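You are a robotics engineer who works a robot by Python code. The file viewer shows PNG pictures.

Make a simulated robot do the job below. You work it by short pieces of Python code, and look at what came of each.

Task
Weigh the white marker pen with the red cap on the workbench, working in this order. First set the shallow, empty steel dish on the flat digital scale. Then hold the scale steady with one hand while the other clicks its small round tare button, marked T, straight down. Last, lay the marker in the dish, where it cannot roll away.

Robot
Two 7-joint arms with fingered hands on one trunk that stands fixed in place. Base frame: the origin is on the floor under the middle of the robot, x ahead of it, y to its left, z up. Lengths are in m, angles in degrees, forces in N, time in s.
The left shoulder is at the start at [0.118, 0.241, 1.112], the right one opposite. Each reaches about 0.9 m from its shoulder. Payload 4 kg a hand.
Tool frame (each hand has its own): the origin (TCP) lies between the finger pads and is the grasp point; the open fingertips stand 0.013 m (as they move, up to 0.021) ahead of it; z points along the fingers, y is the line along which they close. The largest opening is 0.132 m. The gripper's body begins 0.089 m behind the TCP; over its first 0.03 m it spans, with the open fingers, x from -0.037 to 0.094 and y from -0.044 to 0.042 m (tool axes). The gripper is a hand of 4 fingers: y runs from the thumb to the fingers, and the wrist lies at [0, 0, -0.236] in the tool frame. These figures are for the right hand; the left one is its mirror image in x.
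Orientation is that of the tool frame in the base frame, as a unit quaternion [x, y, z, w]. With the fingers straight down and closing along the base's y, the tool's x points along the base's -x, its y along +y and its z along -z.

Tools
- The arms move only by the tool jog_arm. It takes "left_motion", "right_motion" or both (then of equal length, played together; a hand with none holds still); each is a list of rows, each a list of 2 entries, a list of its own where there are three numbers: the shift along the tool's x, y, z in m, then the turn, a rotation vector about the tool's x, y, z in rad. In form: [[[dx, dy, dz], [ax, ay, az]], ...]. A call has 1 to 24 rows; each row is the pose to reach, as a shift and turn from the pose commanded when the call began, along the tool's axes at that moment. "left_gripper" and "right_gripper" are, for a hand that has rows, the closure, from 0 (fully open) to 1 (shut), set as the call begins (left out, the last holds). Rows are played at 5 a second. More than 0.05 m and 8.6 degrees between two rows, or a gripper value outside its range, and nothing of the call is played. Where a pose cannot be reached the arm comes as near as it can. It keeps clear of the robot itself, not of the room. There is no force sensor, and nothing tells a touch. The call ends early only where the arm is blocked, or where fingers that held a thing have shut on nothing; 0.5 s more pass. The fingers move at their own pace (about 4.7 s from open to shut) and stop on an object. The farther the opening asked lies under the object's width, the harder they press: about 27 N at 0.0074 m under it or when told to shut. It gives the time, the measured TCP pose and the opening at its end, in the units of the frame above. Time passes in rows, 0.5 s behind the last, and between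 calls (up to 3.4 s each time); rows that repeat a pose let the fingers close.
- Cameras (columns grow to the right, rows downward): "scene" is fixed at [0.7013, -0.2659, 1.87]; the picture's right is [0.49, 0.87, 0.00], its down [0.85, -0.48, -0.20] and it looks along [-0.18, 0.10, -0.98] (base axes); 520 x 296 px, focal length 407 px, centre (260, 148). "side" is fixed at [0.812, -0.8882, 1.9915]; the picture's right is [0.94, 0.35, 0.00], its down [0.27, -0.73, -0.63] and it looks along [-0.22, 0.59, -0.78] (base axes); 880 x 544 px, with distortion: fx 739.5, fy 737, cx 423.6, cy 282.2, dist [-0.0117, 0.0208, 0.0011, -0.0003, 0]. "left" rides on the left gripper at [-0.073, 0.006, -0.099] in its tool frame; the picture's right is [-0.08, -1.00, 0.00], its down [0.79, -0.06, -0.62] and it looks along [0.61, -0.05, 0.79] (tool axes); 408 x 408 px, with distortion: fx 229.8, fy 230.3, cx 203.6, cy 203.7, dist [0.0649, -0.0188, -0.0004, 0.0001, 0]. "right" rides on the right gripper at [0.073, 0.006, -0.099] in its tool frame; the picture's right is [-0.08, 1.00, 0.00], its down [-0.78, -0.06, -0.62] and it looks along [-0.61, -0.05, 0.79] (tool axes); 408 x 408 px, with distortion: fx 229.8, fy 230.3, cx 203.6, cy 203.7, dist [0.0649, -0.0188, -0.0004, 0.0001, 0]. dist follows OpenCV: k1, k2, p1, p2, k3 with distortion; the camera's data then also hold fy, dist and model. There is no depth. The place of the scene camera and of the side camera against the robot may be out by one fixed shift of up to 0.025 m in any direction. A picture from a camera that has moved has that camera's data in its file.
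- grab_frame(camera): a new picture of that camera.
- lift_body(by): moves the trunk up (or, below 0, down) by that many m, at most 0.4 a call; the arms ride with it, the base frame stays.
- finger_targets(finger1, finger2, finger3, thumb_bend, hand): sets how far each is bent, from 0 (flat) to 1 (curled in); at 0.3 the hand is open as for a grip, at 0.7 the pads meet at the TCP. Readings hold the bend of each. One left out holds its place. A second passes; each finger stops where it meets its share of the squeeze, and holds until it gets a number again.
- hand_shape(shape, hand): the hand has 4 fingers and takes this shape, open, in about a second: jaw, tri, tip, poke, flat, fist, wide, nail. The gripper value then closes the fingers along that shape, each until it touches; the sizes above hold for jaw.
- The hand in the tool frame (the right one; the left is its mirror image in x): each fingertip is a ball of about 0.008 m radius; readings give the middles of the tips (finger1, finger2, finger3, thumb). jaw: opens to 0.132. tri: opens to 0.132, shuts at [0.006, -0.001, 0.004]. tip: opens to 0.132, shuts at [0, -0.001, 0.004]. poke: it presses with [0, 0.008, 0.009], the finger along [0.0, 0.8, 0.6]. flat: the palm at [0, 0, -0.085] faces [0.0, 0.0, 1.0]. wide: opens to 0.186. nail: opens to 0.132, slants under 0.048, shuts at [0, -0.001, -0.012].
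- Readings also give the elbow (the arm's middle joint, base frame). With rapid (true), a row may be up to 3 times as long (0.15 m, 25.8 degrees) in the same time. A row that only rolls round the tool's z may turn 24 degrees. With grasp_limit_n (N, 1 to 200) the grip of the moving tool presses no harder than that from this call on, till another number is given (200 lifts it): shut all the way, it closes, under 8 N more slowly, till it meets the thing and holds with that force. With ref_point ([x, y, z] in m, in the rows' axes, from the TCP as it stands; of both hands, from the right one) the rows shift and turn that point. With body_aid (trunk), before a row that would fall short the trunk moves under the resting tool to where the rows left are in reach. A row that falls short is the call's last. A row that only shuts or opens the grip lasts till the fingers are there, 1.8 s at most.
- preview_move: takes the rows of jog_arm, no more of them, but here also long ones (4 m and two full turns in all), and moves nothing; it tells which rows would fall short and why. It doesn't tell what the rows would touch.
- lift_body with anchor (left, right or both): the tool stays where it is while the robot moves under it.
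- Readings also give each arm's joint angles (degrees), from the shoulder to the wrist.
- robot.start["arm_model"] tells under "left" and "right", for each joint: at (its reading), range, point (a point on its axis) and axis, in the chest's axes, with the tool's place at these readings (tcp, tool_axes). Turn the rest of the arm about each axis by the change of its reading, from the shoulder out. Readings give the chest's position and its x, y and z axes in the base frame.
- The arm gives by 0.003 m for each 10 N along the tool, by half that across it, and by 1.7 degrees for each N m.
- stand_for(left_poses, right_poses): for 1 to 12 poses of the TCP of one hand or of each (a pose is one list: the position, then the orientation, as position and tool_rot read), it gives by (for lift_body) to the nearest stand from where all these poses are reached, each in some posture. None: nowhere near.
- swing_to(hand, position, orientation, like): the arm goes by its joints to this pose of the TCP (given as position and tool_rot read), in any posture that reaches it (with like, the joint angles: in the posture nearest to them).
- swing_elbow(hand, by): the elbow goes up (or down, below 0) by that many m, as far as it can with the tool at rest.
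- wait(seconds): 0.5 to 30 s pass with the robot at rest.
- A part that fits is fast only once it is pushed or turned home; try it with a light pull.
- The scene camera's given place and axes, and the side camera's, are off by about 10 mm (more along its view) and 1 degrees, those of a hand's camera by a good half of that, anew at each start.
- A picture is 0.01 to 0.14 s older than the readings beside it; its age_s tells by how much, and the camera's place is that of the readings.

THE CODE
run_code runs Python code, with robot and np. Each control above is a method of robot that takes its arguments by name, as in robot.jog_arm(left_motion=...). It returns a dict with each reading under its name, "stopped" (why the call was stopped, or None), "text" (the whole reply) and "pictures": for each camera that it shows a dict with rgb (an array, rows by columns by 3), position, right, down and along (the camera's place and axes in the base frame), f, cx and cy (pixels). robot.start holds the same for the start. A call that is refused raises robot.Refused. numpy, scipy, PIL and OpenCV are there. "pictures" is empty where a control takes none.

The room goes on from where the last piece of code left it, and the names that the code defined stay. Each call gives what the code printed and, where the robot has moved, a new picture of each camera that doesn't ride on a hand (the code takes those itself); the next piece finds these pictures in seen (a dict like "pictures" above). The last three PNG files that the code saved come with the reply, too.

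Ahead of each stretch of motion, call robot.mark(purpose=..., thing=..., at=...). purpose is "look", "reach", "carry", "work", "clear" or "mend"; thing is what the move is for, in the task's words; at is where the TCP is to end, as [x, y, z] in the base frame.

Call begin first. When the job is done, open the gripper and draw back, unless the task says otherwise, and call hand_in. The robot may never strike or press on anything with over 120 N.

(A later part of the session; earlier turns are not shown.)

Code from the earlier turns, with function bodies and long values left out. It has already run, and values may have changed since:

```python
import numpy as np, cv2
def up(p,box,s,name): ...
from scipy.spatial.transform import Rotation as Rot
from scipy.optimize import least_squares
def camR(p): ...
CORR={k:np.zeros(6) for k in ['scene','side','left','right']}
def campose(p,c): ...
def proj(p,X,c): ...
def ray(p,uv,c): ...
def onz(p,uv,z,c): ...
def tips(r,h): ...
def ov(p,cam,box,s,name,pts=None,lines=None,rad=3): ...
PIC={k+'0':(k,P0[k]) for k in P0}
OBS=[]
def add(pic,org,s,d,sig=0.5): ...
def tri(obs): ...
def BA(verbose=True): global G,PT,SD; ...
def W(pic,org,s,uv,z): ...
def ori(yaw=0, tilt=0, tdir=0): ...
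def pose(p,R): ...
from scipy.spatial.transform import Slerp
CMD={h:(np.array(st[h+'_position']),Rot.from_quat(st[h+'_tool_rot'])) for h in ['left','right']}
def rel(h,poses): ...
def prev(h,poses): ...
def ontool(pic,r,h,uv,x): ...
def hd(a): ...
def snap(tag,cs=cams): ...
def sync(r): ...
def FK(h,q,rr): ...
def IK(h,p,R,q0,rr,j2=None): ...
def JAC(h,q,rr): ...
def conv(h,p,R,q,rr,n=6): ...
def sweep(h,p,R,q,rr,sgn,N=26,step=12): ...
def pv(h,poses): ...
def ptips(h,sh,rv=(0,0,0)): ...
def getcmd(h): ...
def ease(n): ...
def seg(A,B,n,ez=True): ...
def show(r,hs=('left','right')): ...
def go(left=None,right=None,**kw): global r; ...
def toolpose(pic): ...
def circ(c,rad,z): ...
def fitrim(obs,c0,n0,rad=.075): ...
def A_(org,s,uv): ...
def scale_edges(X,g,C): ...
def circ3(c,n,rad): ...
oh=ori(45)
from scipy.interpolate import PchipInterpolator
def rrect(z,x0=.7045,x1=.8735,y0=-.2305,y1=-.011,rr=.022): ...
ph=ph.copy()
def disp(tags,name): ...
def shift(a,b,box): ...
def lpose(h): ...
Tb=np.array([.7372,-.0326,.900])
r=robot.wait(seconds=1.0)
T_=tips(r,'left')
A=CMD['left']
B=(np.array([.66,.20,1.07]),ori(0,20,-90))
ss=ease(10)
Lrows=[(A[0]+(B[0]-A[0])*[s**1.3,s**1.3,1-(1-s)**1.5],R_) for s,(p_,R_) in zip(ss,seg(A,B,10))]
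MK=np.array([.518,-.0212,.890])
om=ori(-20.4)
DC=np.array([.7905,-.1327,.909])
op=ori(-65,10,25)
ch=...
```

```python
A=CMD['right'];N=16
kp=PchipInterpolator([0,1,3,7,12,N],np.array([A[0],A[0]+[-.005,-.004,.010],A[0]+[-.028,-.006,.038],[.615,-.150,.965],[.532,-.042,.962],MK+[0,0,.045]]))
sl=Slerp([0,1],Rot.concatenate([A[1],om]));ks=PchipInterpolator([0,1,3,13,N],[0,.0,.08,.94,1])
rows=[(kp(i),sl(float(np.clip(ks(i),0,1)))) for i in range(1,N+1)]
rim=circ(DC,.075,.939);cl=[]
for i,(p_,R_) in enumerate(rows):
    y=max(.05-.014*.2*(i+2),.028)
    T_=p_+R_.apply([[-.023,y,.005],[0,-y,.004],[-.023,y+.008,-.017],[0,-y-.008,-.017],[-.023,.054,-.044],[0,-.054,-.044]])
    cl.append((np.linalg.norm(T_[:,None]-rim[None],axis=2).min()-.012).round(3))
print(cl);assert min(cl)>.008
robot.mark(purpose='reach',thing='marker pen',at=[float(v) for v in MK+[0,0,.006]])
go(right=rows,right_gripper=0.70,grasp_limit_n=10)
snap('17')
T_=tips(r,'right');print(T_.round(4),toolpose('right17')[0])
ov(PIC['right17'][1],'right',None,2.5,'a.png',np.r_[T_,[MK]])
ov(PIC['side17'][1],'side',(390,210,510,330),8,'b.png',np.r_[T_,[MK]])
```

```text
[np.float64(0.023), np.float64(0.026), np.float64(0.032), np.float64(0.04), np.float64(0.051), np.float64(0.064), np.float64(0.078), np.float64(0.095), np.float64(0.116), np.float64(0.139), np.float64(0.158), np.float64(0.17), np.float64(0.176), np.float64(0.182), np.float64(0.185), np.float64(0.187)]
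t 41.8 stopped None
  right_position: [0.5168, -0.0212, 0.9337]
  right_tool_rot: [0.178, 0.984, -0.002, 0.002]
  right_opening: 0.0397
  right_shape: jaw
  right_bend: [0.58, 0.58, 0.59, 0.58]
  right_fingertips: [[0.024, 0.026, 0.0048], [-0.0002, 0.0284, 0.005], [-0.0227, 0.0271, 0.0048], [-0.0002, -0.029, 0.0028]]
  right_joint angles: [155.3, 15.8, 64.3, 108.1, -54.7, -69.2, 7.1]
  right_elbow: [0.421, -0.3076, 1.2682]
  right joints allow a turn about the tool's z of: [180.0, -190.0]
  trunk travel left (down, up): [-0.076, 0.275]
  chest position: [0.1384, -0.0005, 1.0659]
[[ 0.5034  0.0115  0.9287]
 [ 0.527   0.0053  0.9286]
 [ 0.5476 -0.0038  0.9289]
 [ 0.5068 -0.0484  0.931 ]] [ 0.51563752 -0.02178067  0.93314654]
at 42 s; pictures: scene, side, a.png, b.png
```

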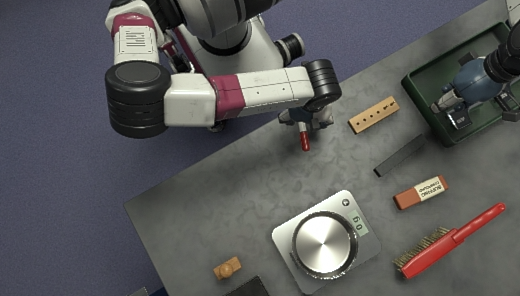

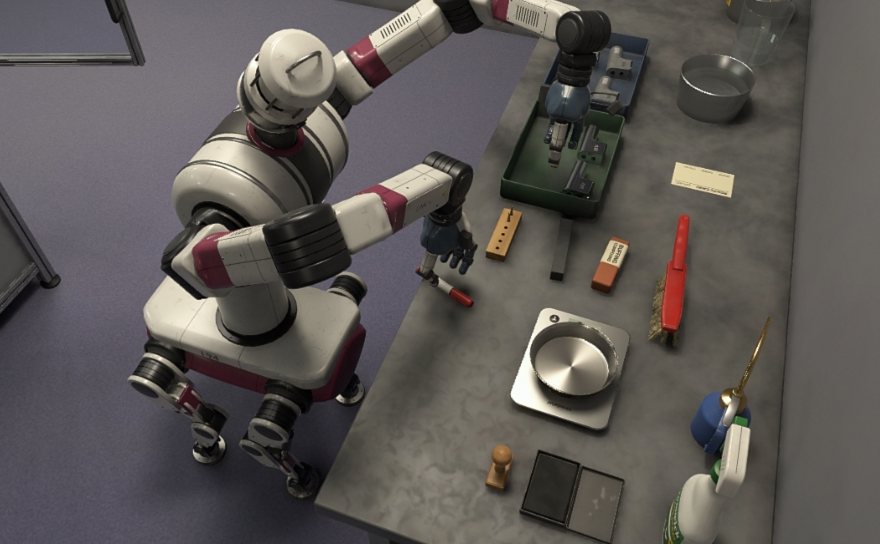

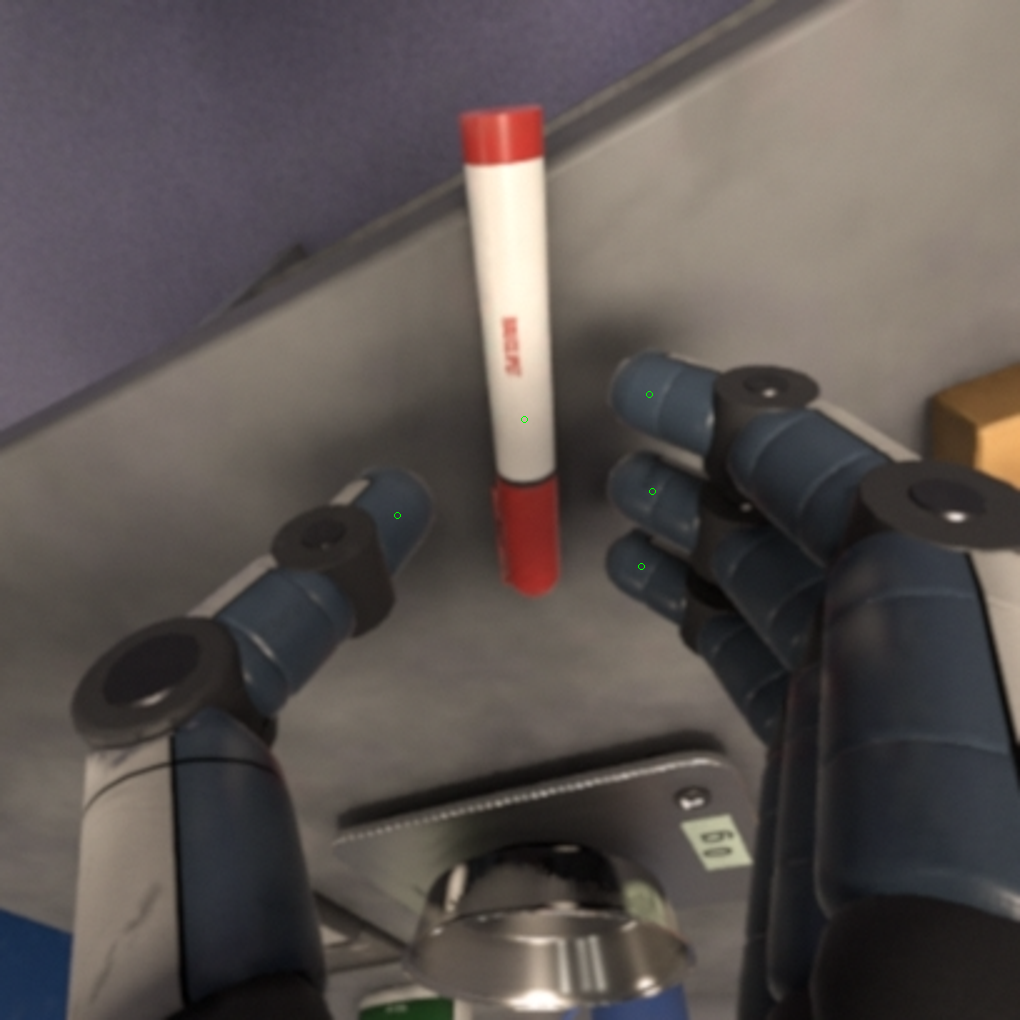

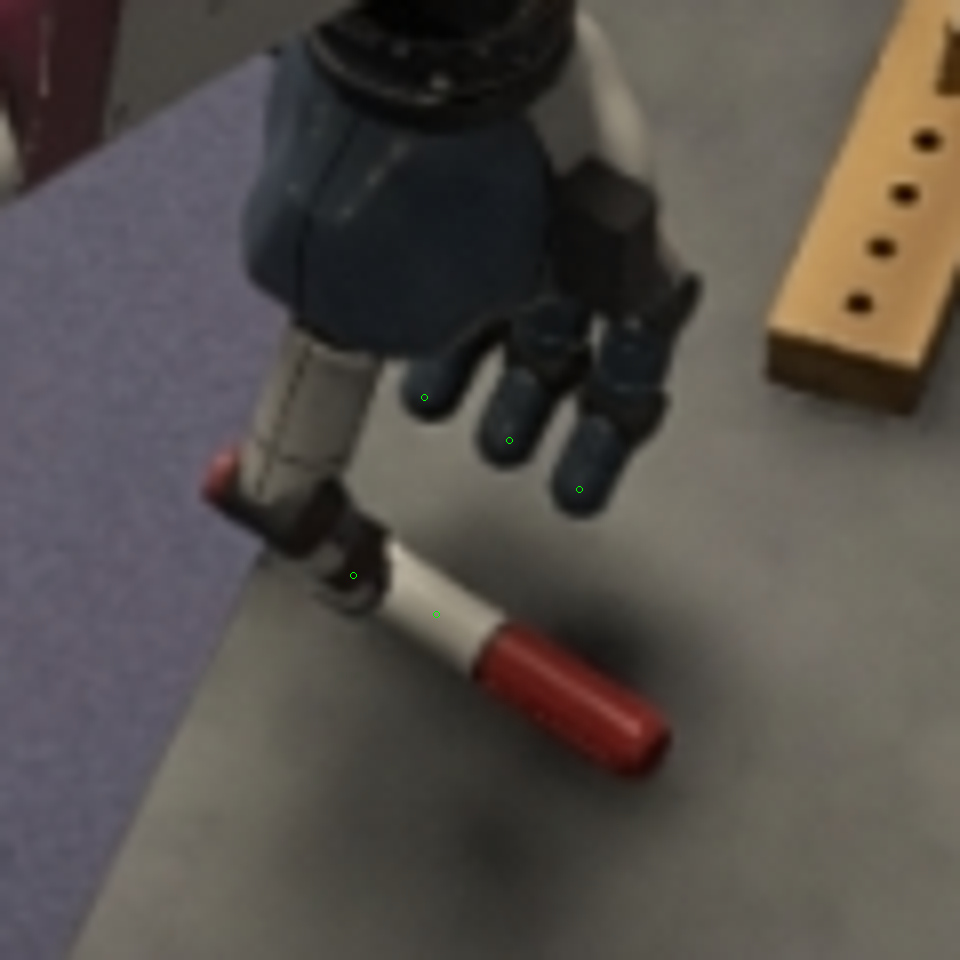

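```python
for z in [.888,.890,.892]:
    q=W('right17',(0,0),2.5,[(461,115),(543,108),(466,164),(544,156),(498,476),(555,472)],z);e=W('right17',(0,0),2.5,[(535,596)],z+.006)[0]
    a=q[:2].mean(0);print(z,a.round(4),q[2:4].mean(0).round(4),q[4:].mean(0).round(4),e.round(4),'L',np.linalg.norm((e-a)[:2]).round(4),'d',np.linalg.norm(q[2]-q[3]).round(4),np.linalg.norm(q[4]-q[5]).round(4),np.degrees(np.arctan2(*(e-a)[1::-1])).round(1),((a+e)/2).round(4))
print(tri([('right17',np.array((526.5,474))/2.5),('side17',A_((390,210),8,(490,648)))]).round(4))
print(tri([('right17',np.array((505,160))/2.5),('side0',A_((400,190),6,(124,485)))]).round(4))
print('w1',tri([('right17',np.array((978,427))/2.5),('side0',A_((400,190),6,(517,367))),('scene0',A_((260,80),5,(445,202)))]).round(4))
print('w1 foot',tri([('right17',np.array((931,399))/2.5),('side17',A_((390,210),8,(768,376)))]).round(4))
ov(PIC['side17'][1],'side',(500,295,640,435),7,'b.png',[DC],[circ(DC,.075,.939),circ(DC,.0655,.909)])
ov(PIC['scene17'][1],'scene',(265,180,385,296),8,'c.png',[DC],[circ(DC,.075,.939),circ(DC,.0655,.909)])
```

```text
0.888 [0.4531 0.0033 0.888 ] [0.4608 0.0003 0.888 ] [ 0.5365 -0.0287  0.888 ] [ 0.5806 -0.0456  0.894 ] L 0.1365 d 0.0167 0.0174 -21.0 [ 0.5168 -0.0211  0.891 ]
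0.89 [0.453  0.0034 0.89  ] [0.4606 0.0004 0.89  ] [ 0.5352 -0.0282  0.89  ] [ 0.5786 -0.0448  0.896 ] L 0.1345 d 0.0165 0.0171 -21.0 [ 0.5158 -0.0207  0.893 ]
0.892 [0.4529 0.0035 0.892 ] [0.4603 0.0005 0.892 ] [ 0.5339 -0.0277  0.892 ] [ 0.5766 -0.044   0.898 ] L 0.1325 d 0.0162 0.0169 -21.0 [ 0.5147 -0.0203  0.895 ]
[ 0.5341 -0.0279  0.8915]
[0.4606 0.0006 0.8911]
w1 [0.5682 0.0866 0.8978]
w1 foot [0.5684 0.0852 0.881 ]
at 42 s; pictures: b.png, c.png
```

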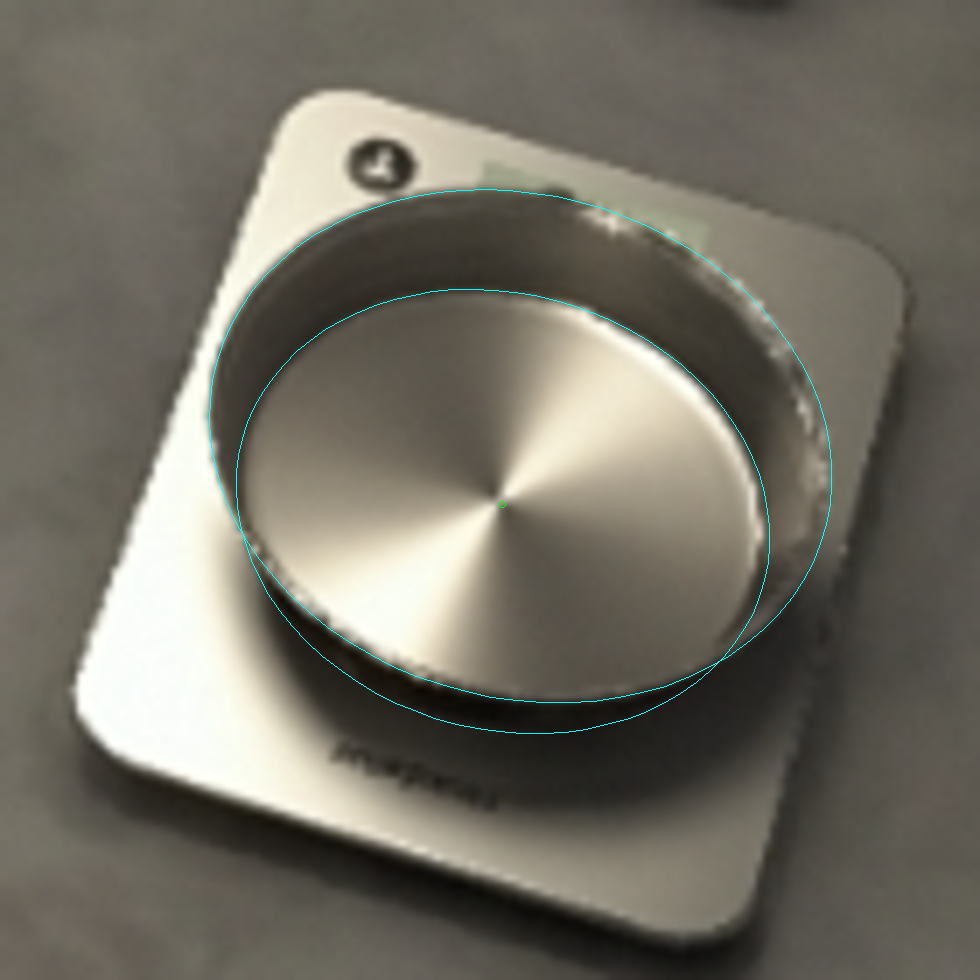

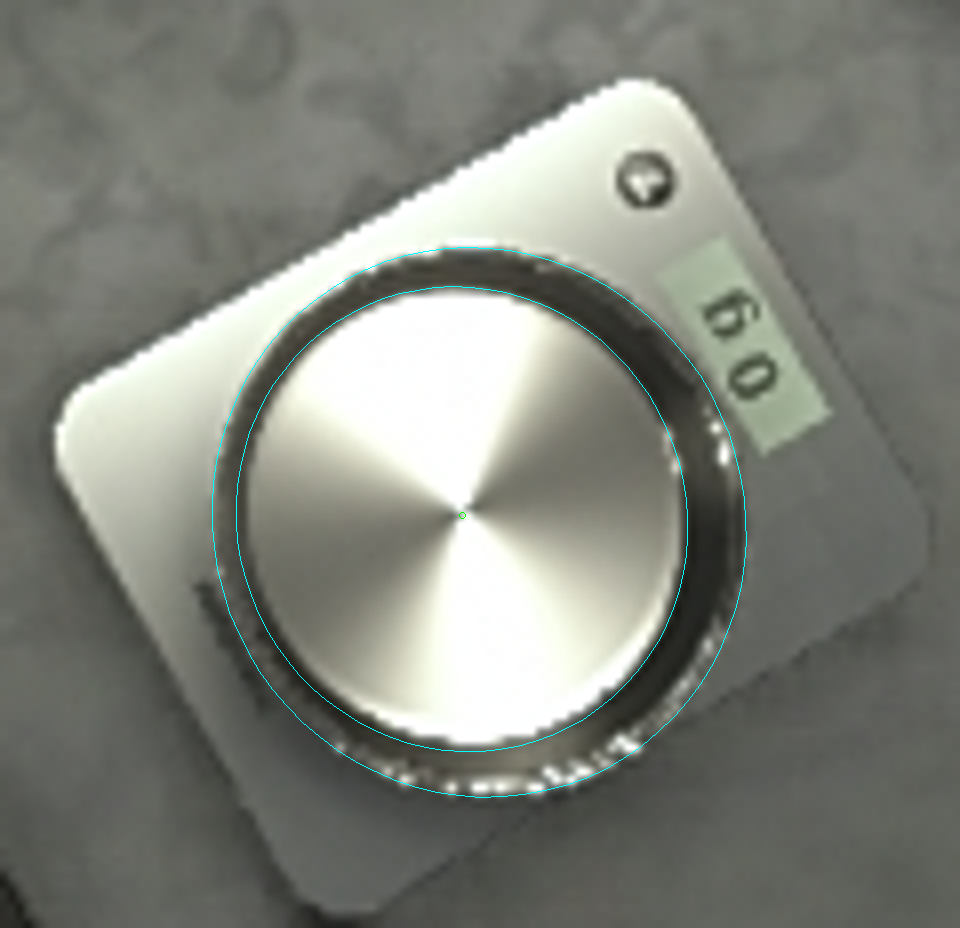

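```python
om=ori(-20.8);pm=np.array([.518,-.0205,.8955])
robot.mark(purpose='reach',thing='marker pen',at=[float(v) for v in pm])
go(right=seg(CMD['right'],(pm,om),5),right_gripper=0.76)
snap('18a',['right'])
go(right=[(pm,om)],right_gripper=1.0,grasp_limit_n=10)
snap('18')
T_=tips(r,'right');print(T_.round(4),toolpose('right18')[0])
up(np.hstack([PIC['right18a'][1]['rgb'],PIC['right18'][1]['rgb']]),None,2,'a.png')
ov(PIC['side18'][1],'side',(390,210,510,330),8,'b.png',T_)
```

```text
t 43.2 stopped None
  right_position: [0.5189, -0.0207, 0.896]
  right_tool_rot: [0.178, 0.984, -0.002, 0.002]
  right_opening: 0.031
  right_shape: jaw
  right_bend: [0.61, 0.61, 0.6, 0.61]
  right_fingertips: [[0.0219, 0.024, 0.0042], [0.0002, 0.0247, 0.0061], [-0.0234, 0.0232, 0.0066], [0.0002, -0.0243, 0.0034]]
  right_joint angles: [153.0, 14.8, 61.7, 110.0, -58.4, -64.9, 9.2]
  right_elbow: [0.4353, -0.3023, 1.2511]
  right joints allow a turn about the tool's z of: [180.0, -190.0]
  trunk travel left (down, up): [-0.076, 0.275]
  chest position: [0.1407, -0.001, 1.064]
t 44.9 stopped None
  right_position: [0.5187, -0.0206, 0.8962]
  right_tool_rot: [0.178, 0.984, -0.001, 0.002]
  right_opening: 0.0141
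  right_shape: jaw
  right_bend: [0.66, 0.67, 0.67, 0.65]
  right_fingertips: [[0.0228, 0.0146, 0.0054], [0.0004, 0.0126, 0.0051], [-0.0233, 0.0141, 0.0053], [-0.0006, -0.0161, 0.0023]]
  right_joint angles: [153.0, 14.8, 61.7, 110.0, -58.4, -64.9, 9.2]
  right_elbow: [0.4353, -0.3023, 1.2511]
  right joints allow a turn about the tool's z of: [180.0, -190.0]
  trunk travel left (down, up): [-0.076, 0.275]
  chest position: [0.1405, -0.001, 1.064]
[[ 0.5025  0.001   0.8907]
 [ 0.5228 -0.0087  0.8911]
 [ 0.5455 -0.0156  0.891 ]
 [ 0.5136 -0.0359  0.8939]] [ 0.51714822 -0.02176232  0.89358252]
at 45 s; pictures: scene, side, a.png, b.png
```

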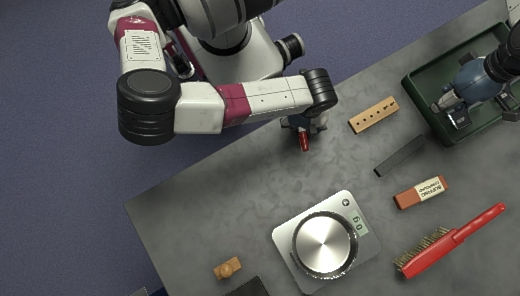

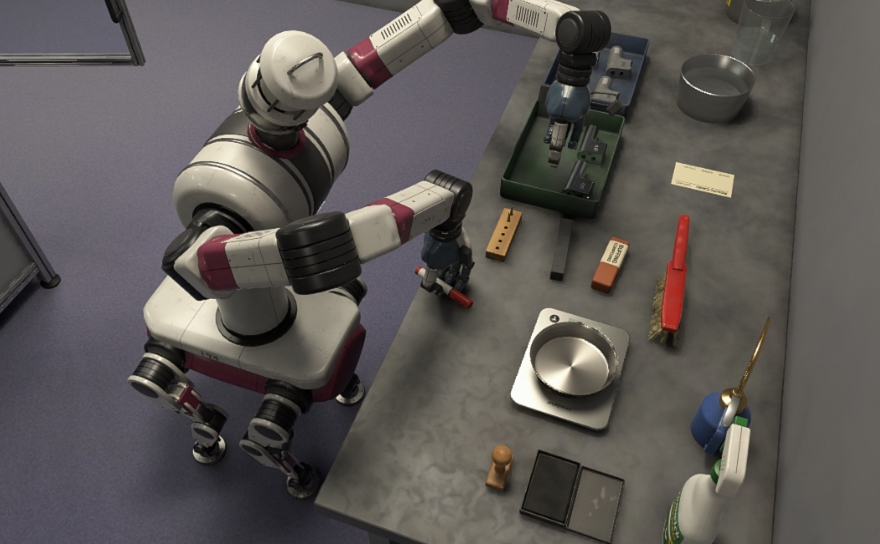

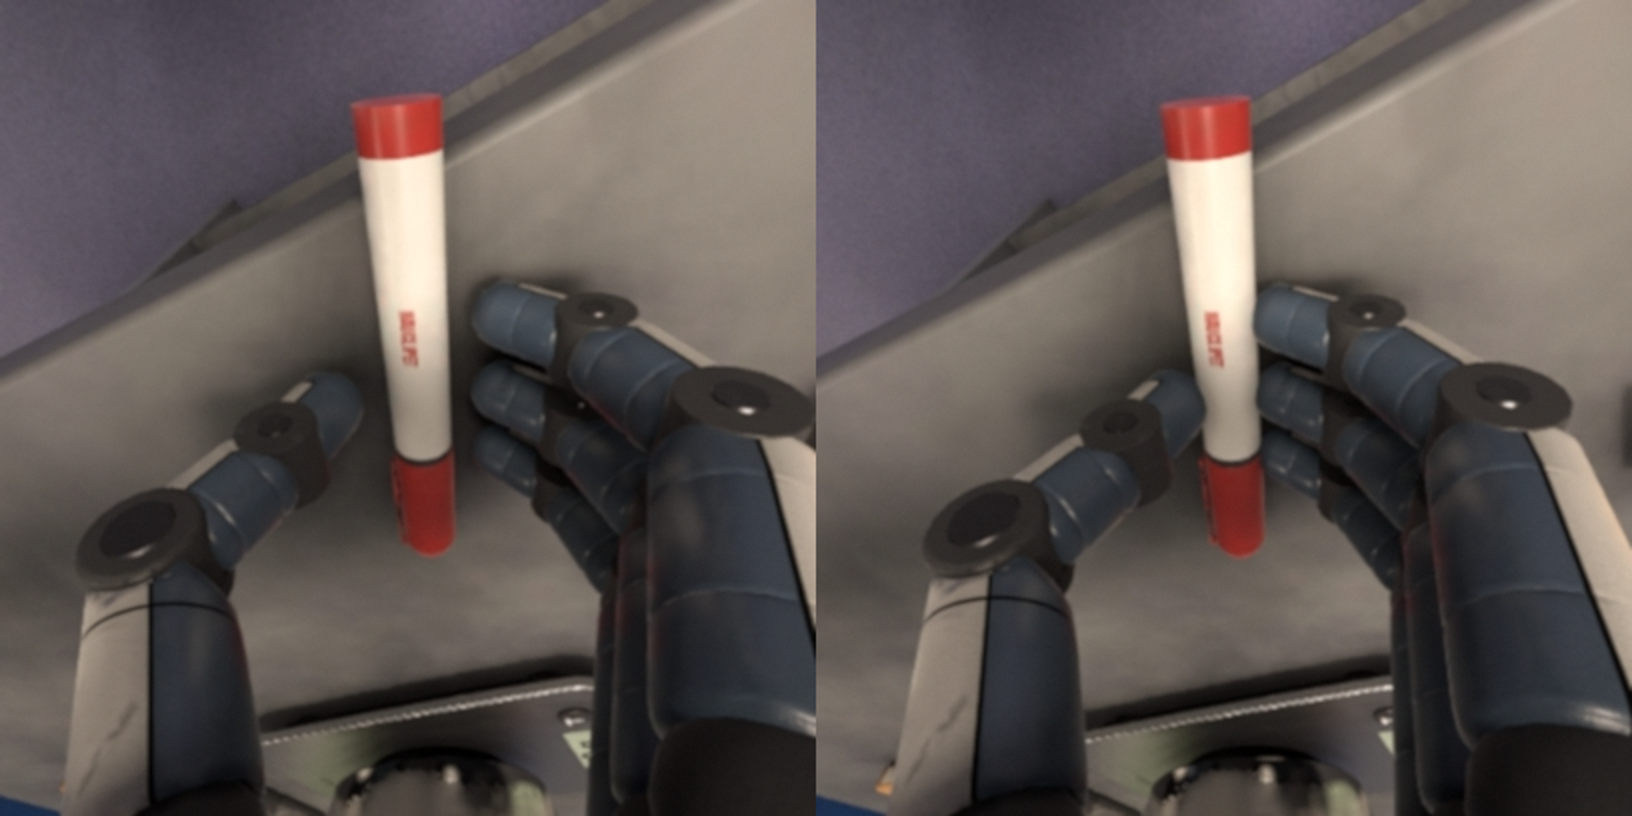

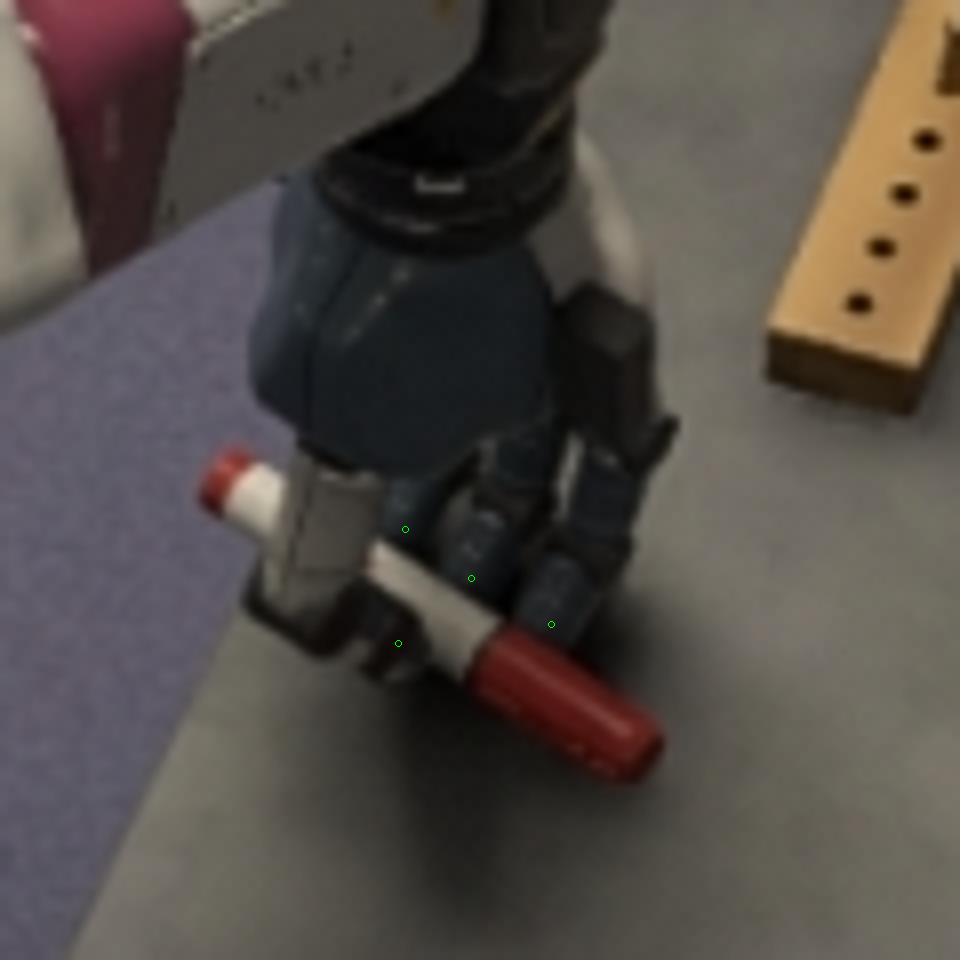

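```python
A=CMD['right'];N=20;op=ori(-60,9,30)
mloc=np.array([0.0005,-.001,.005])
def ppose(zaxis): return (np.array([DC[0],DC[1],zaxis])-op.apply(mloc),op)
B=ppose(.957)
kp=PchipInterpolator([0,1,2,4,10,16,18,N],np.array([A[0],A[0]+[0,0,.007],A[0]+[.003,-.001,.018],A[0]+[.022,-.009,.045],[.665,-.081,.985],[B[0][0]-.012,B[0][1]+.005,.98],[B[0][0]-.002,B[0][1]+.001,.971],B[0]]))
sl=Slerp([0,1],Rot.concatenate([A[1],op]));ks=PchipInterpolator([0,2,4,15,17,N],[0,0,.05,.95,1,1])
rows=[(kp(i),sl(float(np.clip(ks(i),0,1)))) for i in range(1,N+1)]
print(pv('right',rows+[ppose(.92)]))
robot.mark(purpose='carry',thing='marker pen',at=[float(v) for v in ppose(.927)[0]])
go(right=rows)
snap('19')
T_=tips(r,'right');print(T_.round(4),toolpose('right19')[0],CMD['right'][0])
ov(PIC['right19'][1],'right',None,2.5,'a.png',np.r_[T_,[DC]],[circ(DC,.075,.939),circ(DC,.0645,.909)])
ov(PIC['side19'][1],'side',(500,280,640,420),7,'b.png',np.r_[T_,[DC]],[circ(DC,.068,.957)])
up(PIC['right19'][1],None,2.5,'c.png')
```

```text
every row is in reach
t 49.4 stopped None
  right_position: [0.792, -0.1313, 0.9618]
  right_tool_rot: [0.5, 0.863, 0.067, 0.039]
  right_opening: 0.0139
  right_shape: jaw
  right_bend: [0.67, 0.67, 0.67, 0.65]
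  right_fingertips: [[0.0226, 0.0136, 0.0048], [0.0004, 0.0126, 0.0051], [-0.0233, 0.0141, 0.0053], [-0.0006, -0.0161, 0.0023]]
  right_joint angles: [140.8, 11.7, 56.7, 49.7, -53.2, -78.6, -0.3]
  right_elbow: [0.4726, -0.2864, 1.1931]
  right joints allow a turn about the tool's z of: [200.0, -170.0]
  trunk travel left (down, up): [-0.076, 0.275]
  chest position: [0.14, 0.0002, 1.0644]
[[ 0.7931 -0.1046  0.9592]
 [ 0.8033 -0.1244  0.9587]
 [ 0.8164 -0.1442  0.9587]
 [ 0.7788 -0.1396  0.957 ]] [ 0.79014259 -0.13220642  0.95934617] [ 0.79092798 -0.13303025  0.96209488]
at 49 s; pictures: scene, side, a.png, b.png, c.png
```

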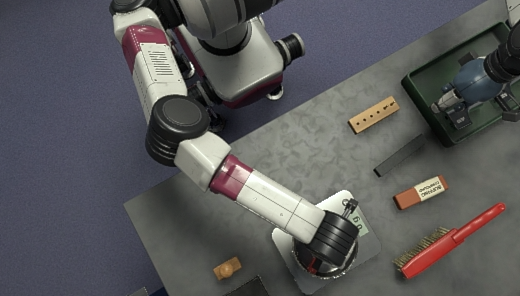

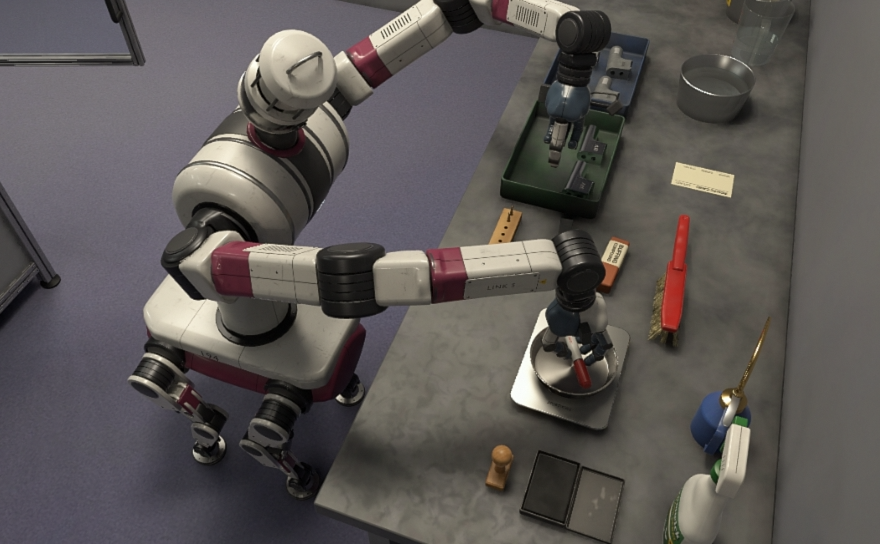

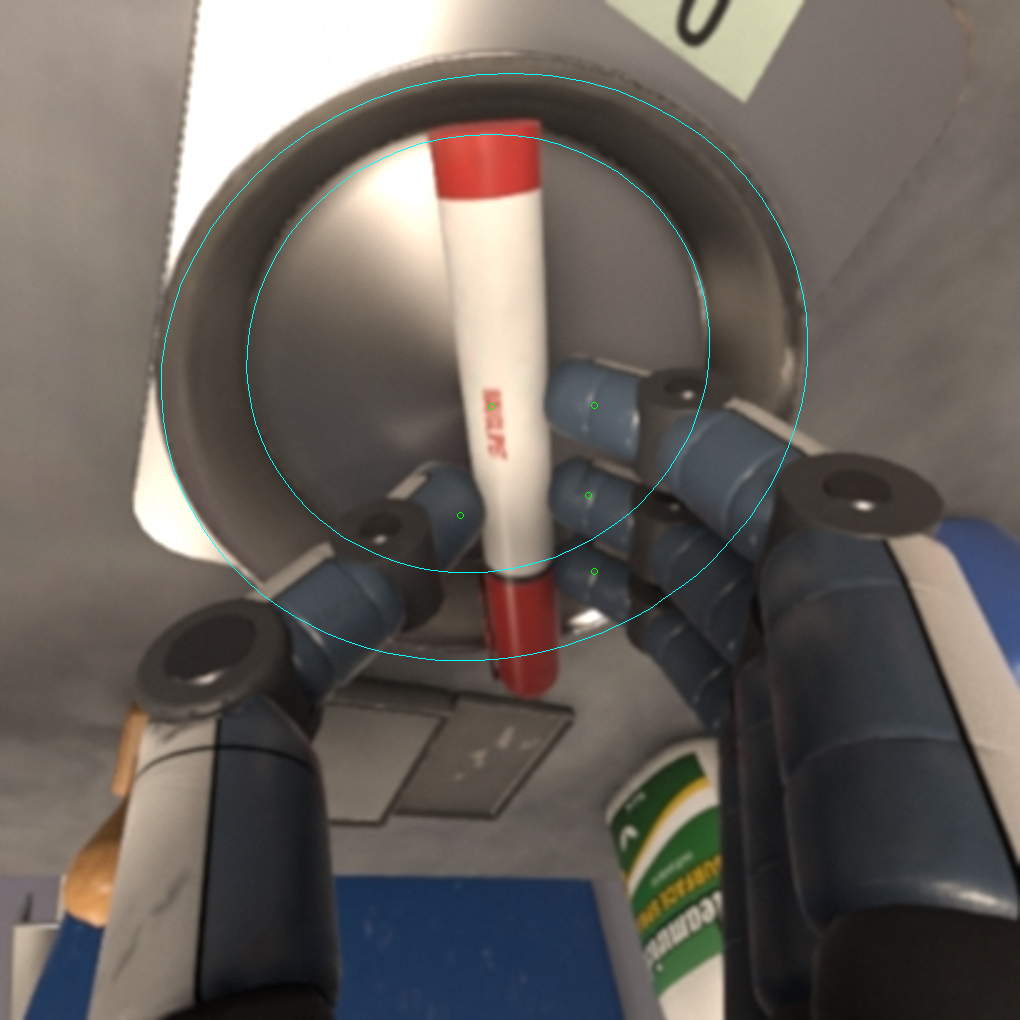

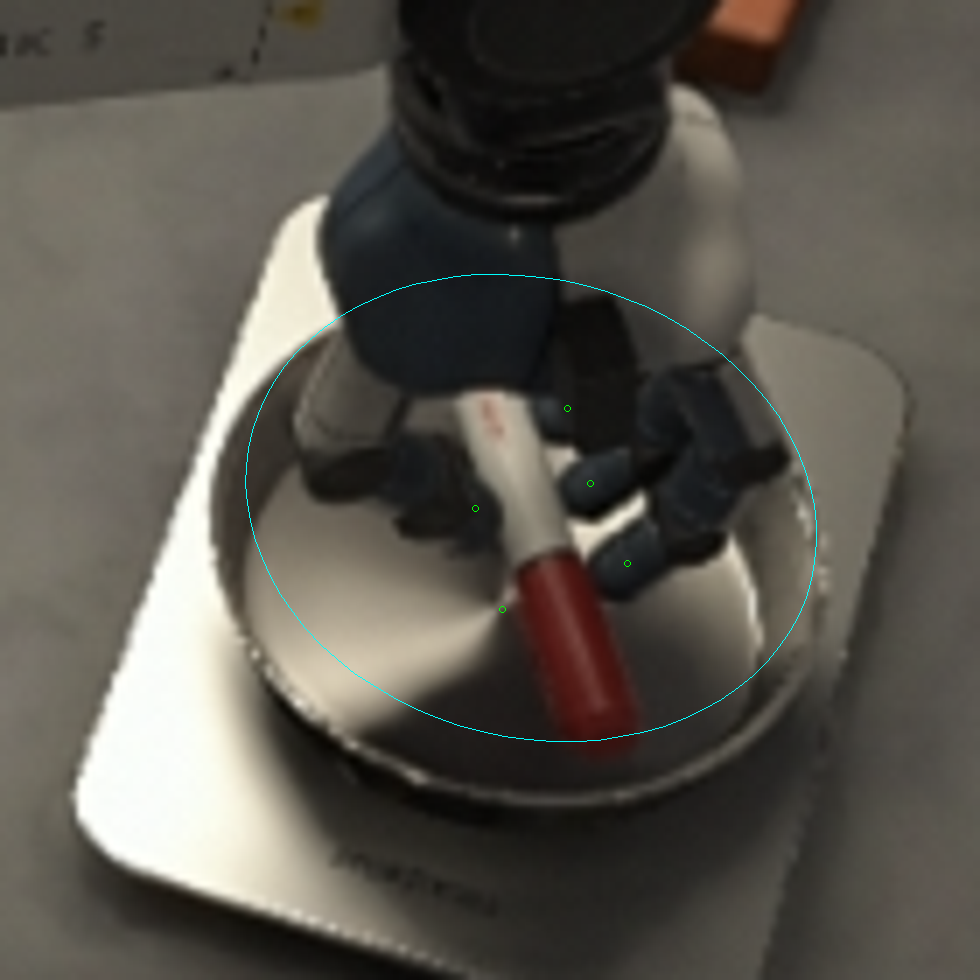

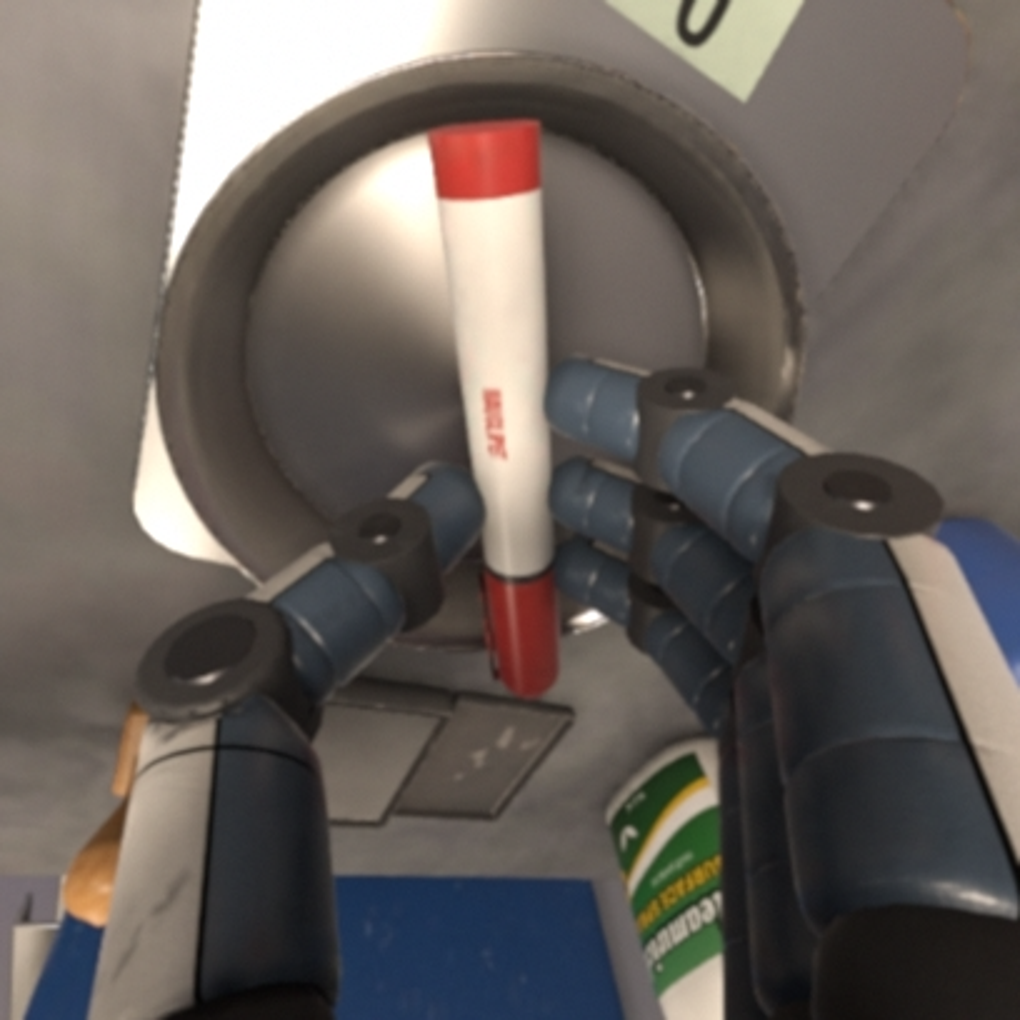

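```python
tp,tR=toolpose('right19');rr={'right_position':tp,'right_tool_rot':tR.as_quat()}
def fitc(pic,uv,rad,z0):
    f=lambda x:np.linalg.norm(W(pic,(0,0),2.5,uv,x[2])[:,:2]-x[:2],axis=1)-rad
    s=least_squares(f,[DC[0],DC[1],z0],x_scale=.001,gtol=1e-14);return s.x.round(4),s.fun.std().round(5)
print(fitc('right19',[(500,50),(350,85),(230,175),(157,350),(190,510),(245,575),(440,650),(595,628),(795,420),(803,300),(740,150),(640,78)],.075,.939))
print(fitc('right19',[(420,135),(320,190),(246,345),(300,495),(707,330),(670,200),(570,135)],.0645,.909))
for zt in [.004,.006,.008]:
    cam,p=PIC['right19'];t,d=ray(p,np.array([(429,132),(541,122),(438,196),(541,188),(527,698)])/2.5,CORR[cam]);t=tR.inv().apply(t-tp);d=tR.inv().apply(d)
    q=t+d*((np.array([zt]*4+[zt-.006])-t[2])/d[:,2])[:,None]
    a=q[:2].mean(0);print(zt,a.round(4),q[4].round(4),np.linalg.norm(q[2]-q[3]).round(4),(tp+tR.apply((a+q[4]+[0,0,.006])/2)).round(4))
print(tp)
```

```text
(array([ 0.7888, -0.1303,  0.9381]), np.float64(0.00048))
(array([ 0.7898, -0.1307,  0.9081]), np.float64(0.0007))
0.004 [ 0.0687 -0.0004  0.004 ] [-0.0666 -0.0034 -0.002 ] 0.0163 [ 0.7885 -0.1319  0.9551]
0.006 [ 0.0686 -0.0005  0.006 ] [-0.0696 -0.0036  0.    ] 0.0166 [ 0.7895 -0.1332  0.9531]
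0.008 [ 0.0684 -0.0005  0.008 ] [-0.0725 -0.0037  0.002 ] 0.0169 [ 0.7904 -0.1344  0.9511]
[ 0.79014259 -0.13220642  0.95934617]
at 49 s; pictures: none, as the robot has not moved
```

```python
A=CMD['right'];dxy=np.array([-.0005,.002,0])
robot.mark(purpose='carry',thing='marker pen',at=[float(v) for v in A[0]+dxy-[0,0,.026]])
go(right=[(A[0]+dxy*s-[0,0,d],op) for s,d in [(.6,.004),(1,.010),(1,.016),(1,.0205),(1,.024),(1,.026)]])
snap('20')
T_=tips(r,'right');print(T_.round(4),toolpose('right20')[0],CMD['right'][0])
up(PIC['right20'][1],None,2.5,'a.png')
ov(PIC['side20'][1],'side',(500,280,640,420),7,'b.png',None,[circ(DC,.075,.939)]);disp(['19','20'],'c.png')
```

```text
t 50.8 stopped None
  right_position: [0.7897, -0.1308, 0.9422]
  right_tool_rot: [0.501, 0.862, 0.071, 0.04]
  right_opening: 0.0149
  right_shape: jaw
  right_bend: [0.67, 0.66, 0.66, 0.65]
  right_fingertips: [[0.0232, 0.0138, 0.0047], [-0.0004, 0.0138, 0.0057], [-0.0234, 0.0151, 0.005], [0.0005, -0.015, 0.003]]
  right_joint angles: [139.9, 12.4, 55.8, 52.2, -53.5, -75.6, 0.8]
  right_elbow: [0.4721, -0.2897, 1.1868]
  right joints allow a turn about the tool's z of: [200.0, -170.0]
  trunk travel left (down, up): [-0.076, 0.275]
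  chest position: [0.1387, -0.0002, 1.0656]
[[ 0.7907 -0.1035  0.9399]
 [ 0.8025 -0.1239  0.9388]
 [ 0.8149 -0.1433  0.9397]
 [ 0.777  -0.1374  0.9368]] [ 0.78892165 -0.12944412  0.94129307] [ 0.79042798 -0.13103025  0.93609488]
at 51 s; pictures: scene, side, a.png, b.png, c.png
```

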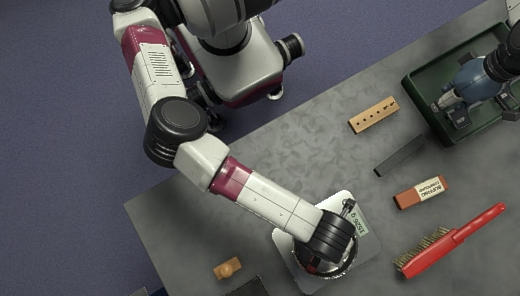

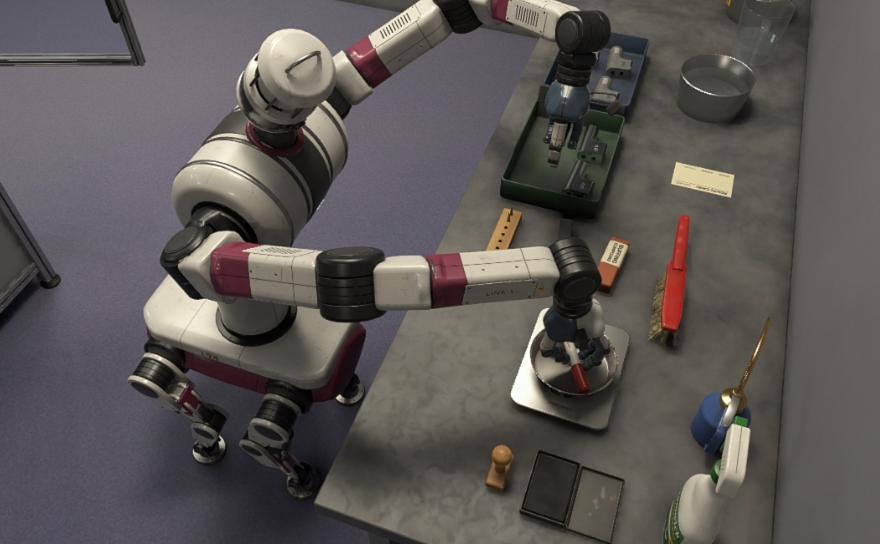

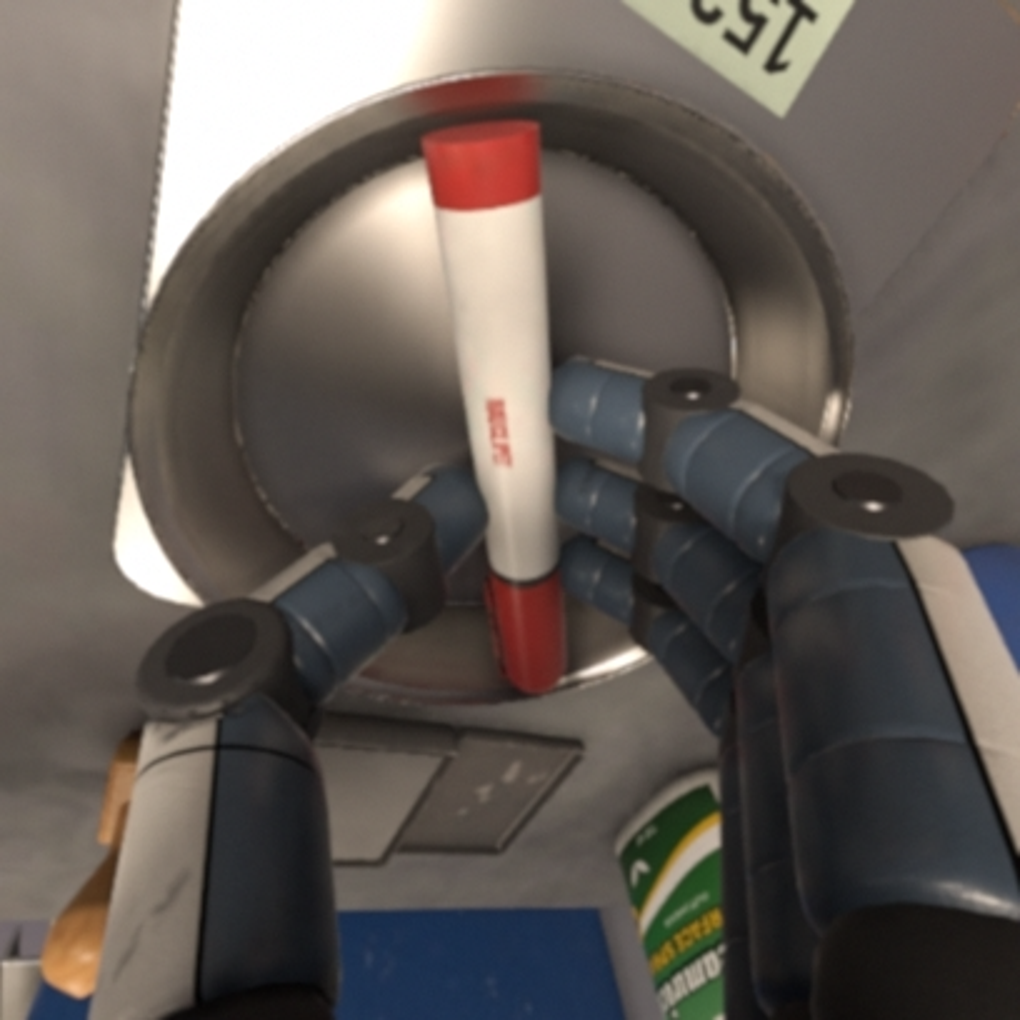

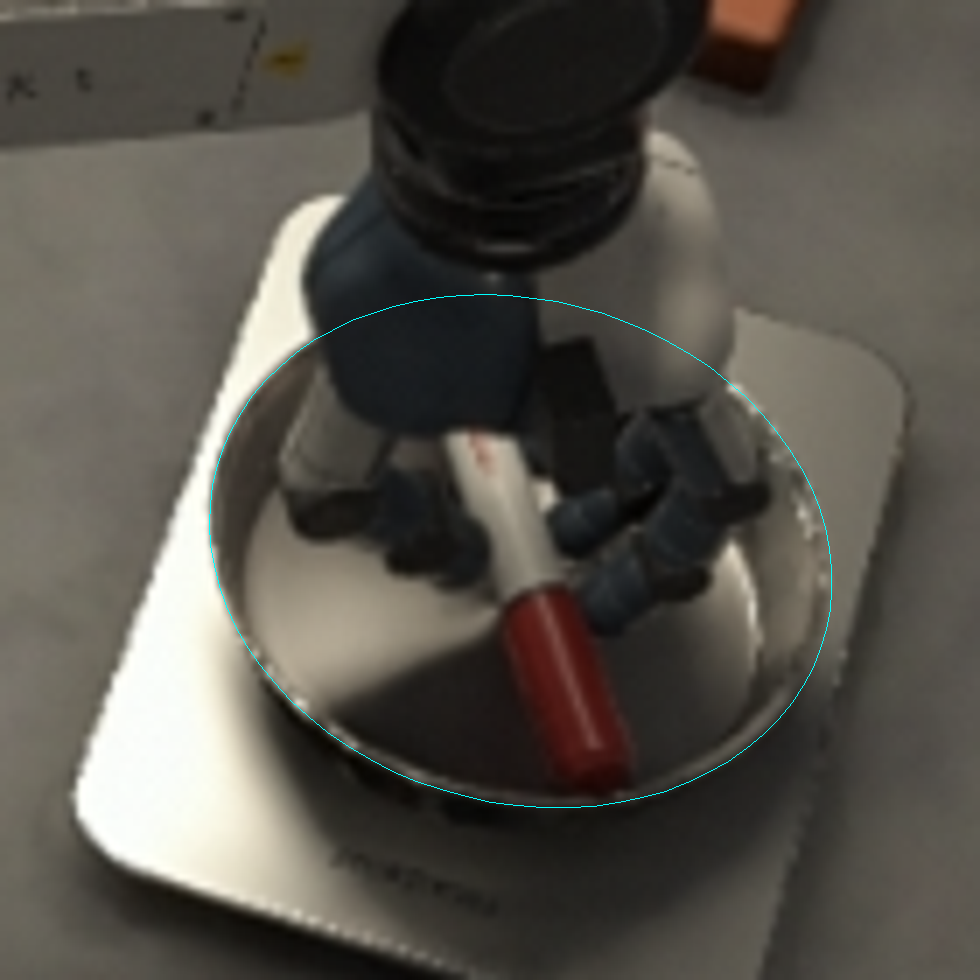

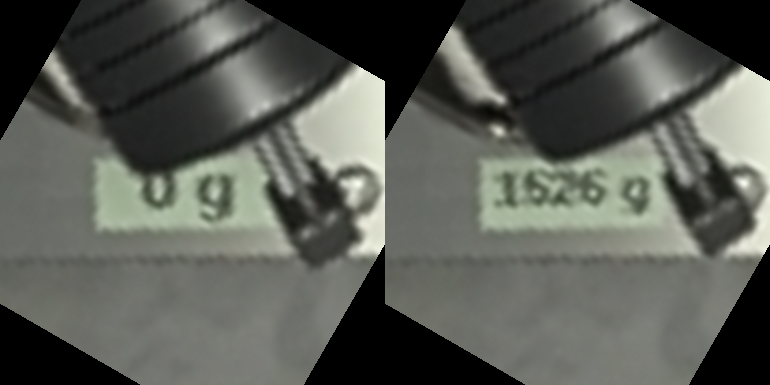

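```python
mloc=np.array([-.0005,-.0015,.0025]);tail=mloc+[.0685,0,0]
A=CMD['right'];t0=A[0]+op.apply(tail);t0[2]=.9395
def spose(sh,dz,ang):
    R_=Rot.from_rotvec(hd(30)*np.radians(ang))*op
    return (t0+sh*hd(120)+[0,0,dz]-R_.apply(tail),R_)
rows=[spose(*a) for a in [(.001,.002,0),(.004,.006,1.5),(.006,.007,4),(.006,.007,7),(.006,.006,9.5),(.006,.005,11)]]
e=rows[-1];print(e[0],e[0]+e[1].apply(tail),e[0]+e[1].apply(mloc-[.0685,0,0]))
assert (e[0]+e[1].apply(mloc-[.0685,0,0]))[2]<.925
robot.mark(purpose='carry',thing='marker pen',at=[float(v) for v in e[0]])
go(right=rows)
snap('21')
print(toolpose('right21')[0],CMD['right'][0])
up(PIC['right21'][1],None,2.5,'a.png')
ov(PIC['side21'][1],'side',(500,280,640,420),7,'b.png',None,[circ(DC,.075,.939)]);disp(['20','21'],'c.png')
```

```text
[ 0.78706127 -0.12519893  0.93417918] [ 0.75248363 -0.0674896   0.9445    ] [ 0.81972509 -0.18395523  0.91835917]
t 52.3 stopped None
  right_position: [0.7869, -0.127, 0.9425]
  right_tool_rot: [0.504, 0.855, 0.119, -0.039]
  right_opening: 0.0158
  right_shape: jaw
  right_bend: [0.67, 0.67, 0.66, 0.65]
  right_fingertips: [[0.0232, 0.0138, 0.0047], [-0.0004, 0.0138, 0.0057], [-0.0234, 0.0151, 0.005], [0.0, -0.0159, 0.0026]]
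  right_joint angles: [136.0, 13.8, 59.6, 45.9, -46.6, -79.1, -4.5]
  right_elbow: [0.4795, -0.2946, 1.1663]
  right joints allow a turn about the tool's z of: [190.0, -170.0]
  trunk travel left (down, up): [-0.076, 0.275]
  chest position: [0.1392, -0.0007, 1.0654]
[ 0.78672343 -0.12608397  0.93836547] [ 0.78706127 -0.12519893  0.93417918]
at 52 s; pictures: scene, side, a.png, b.png, c.png
```

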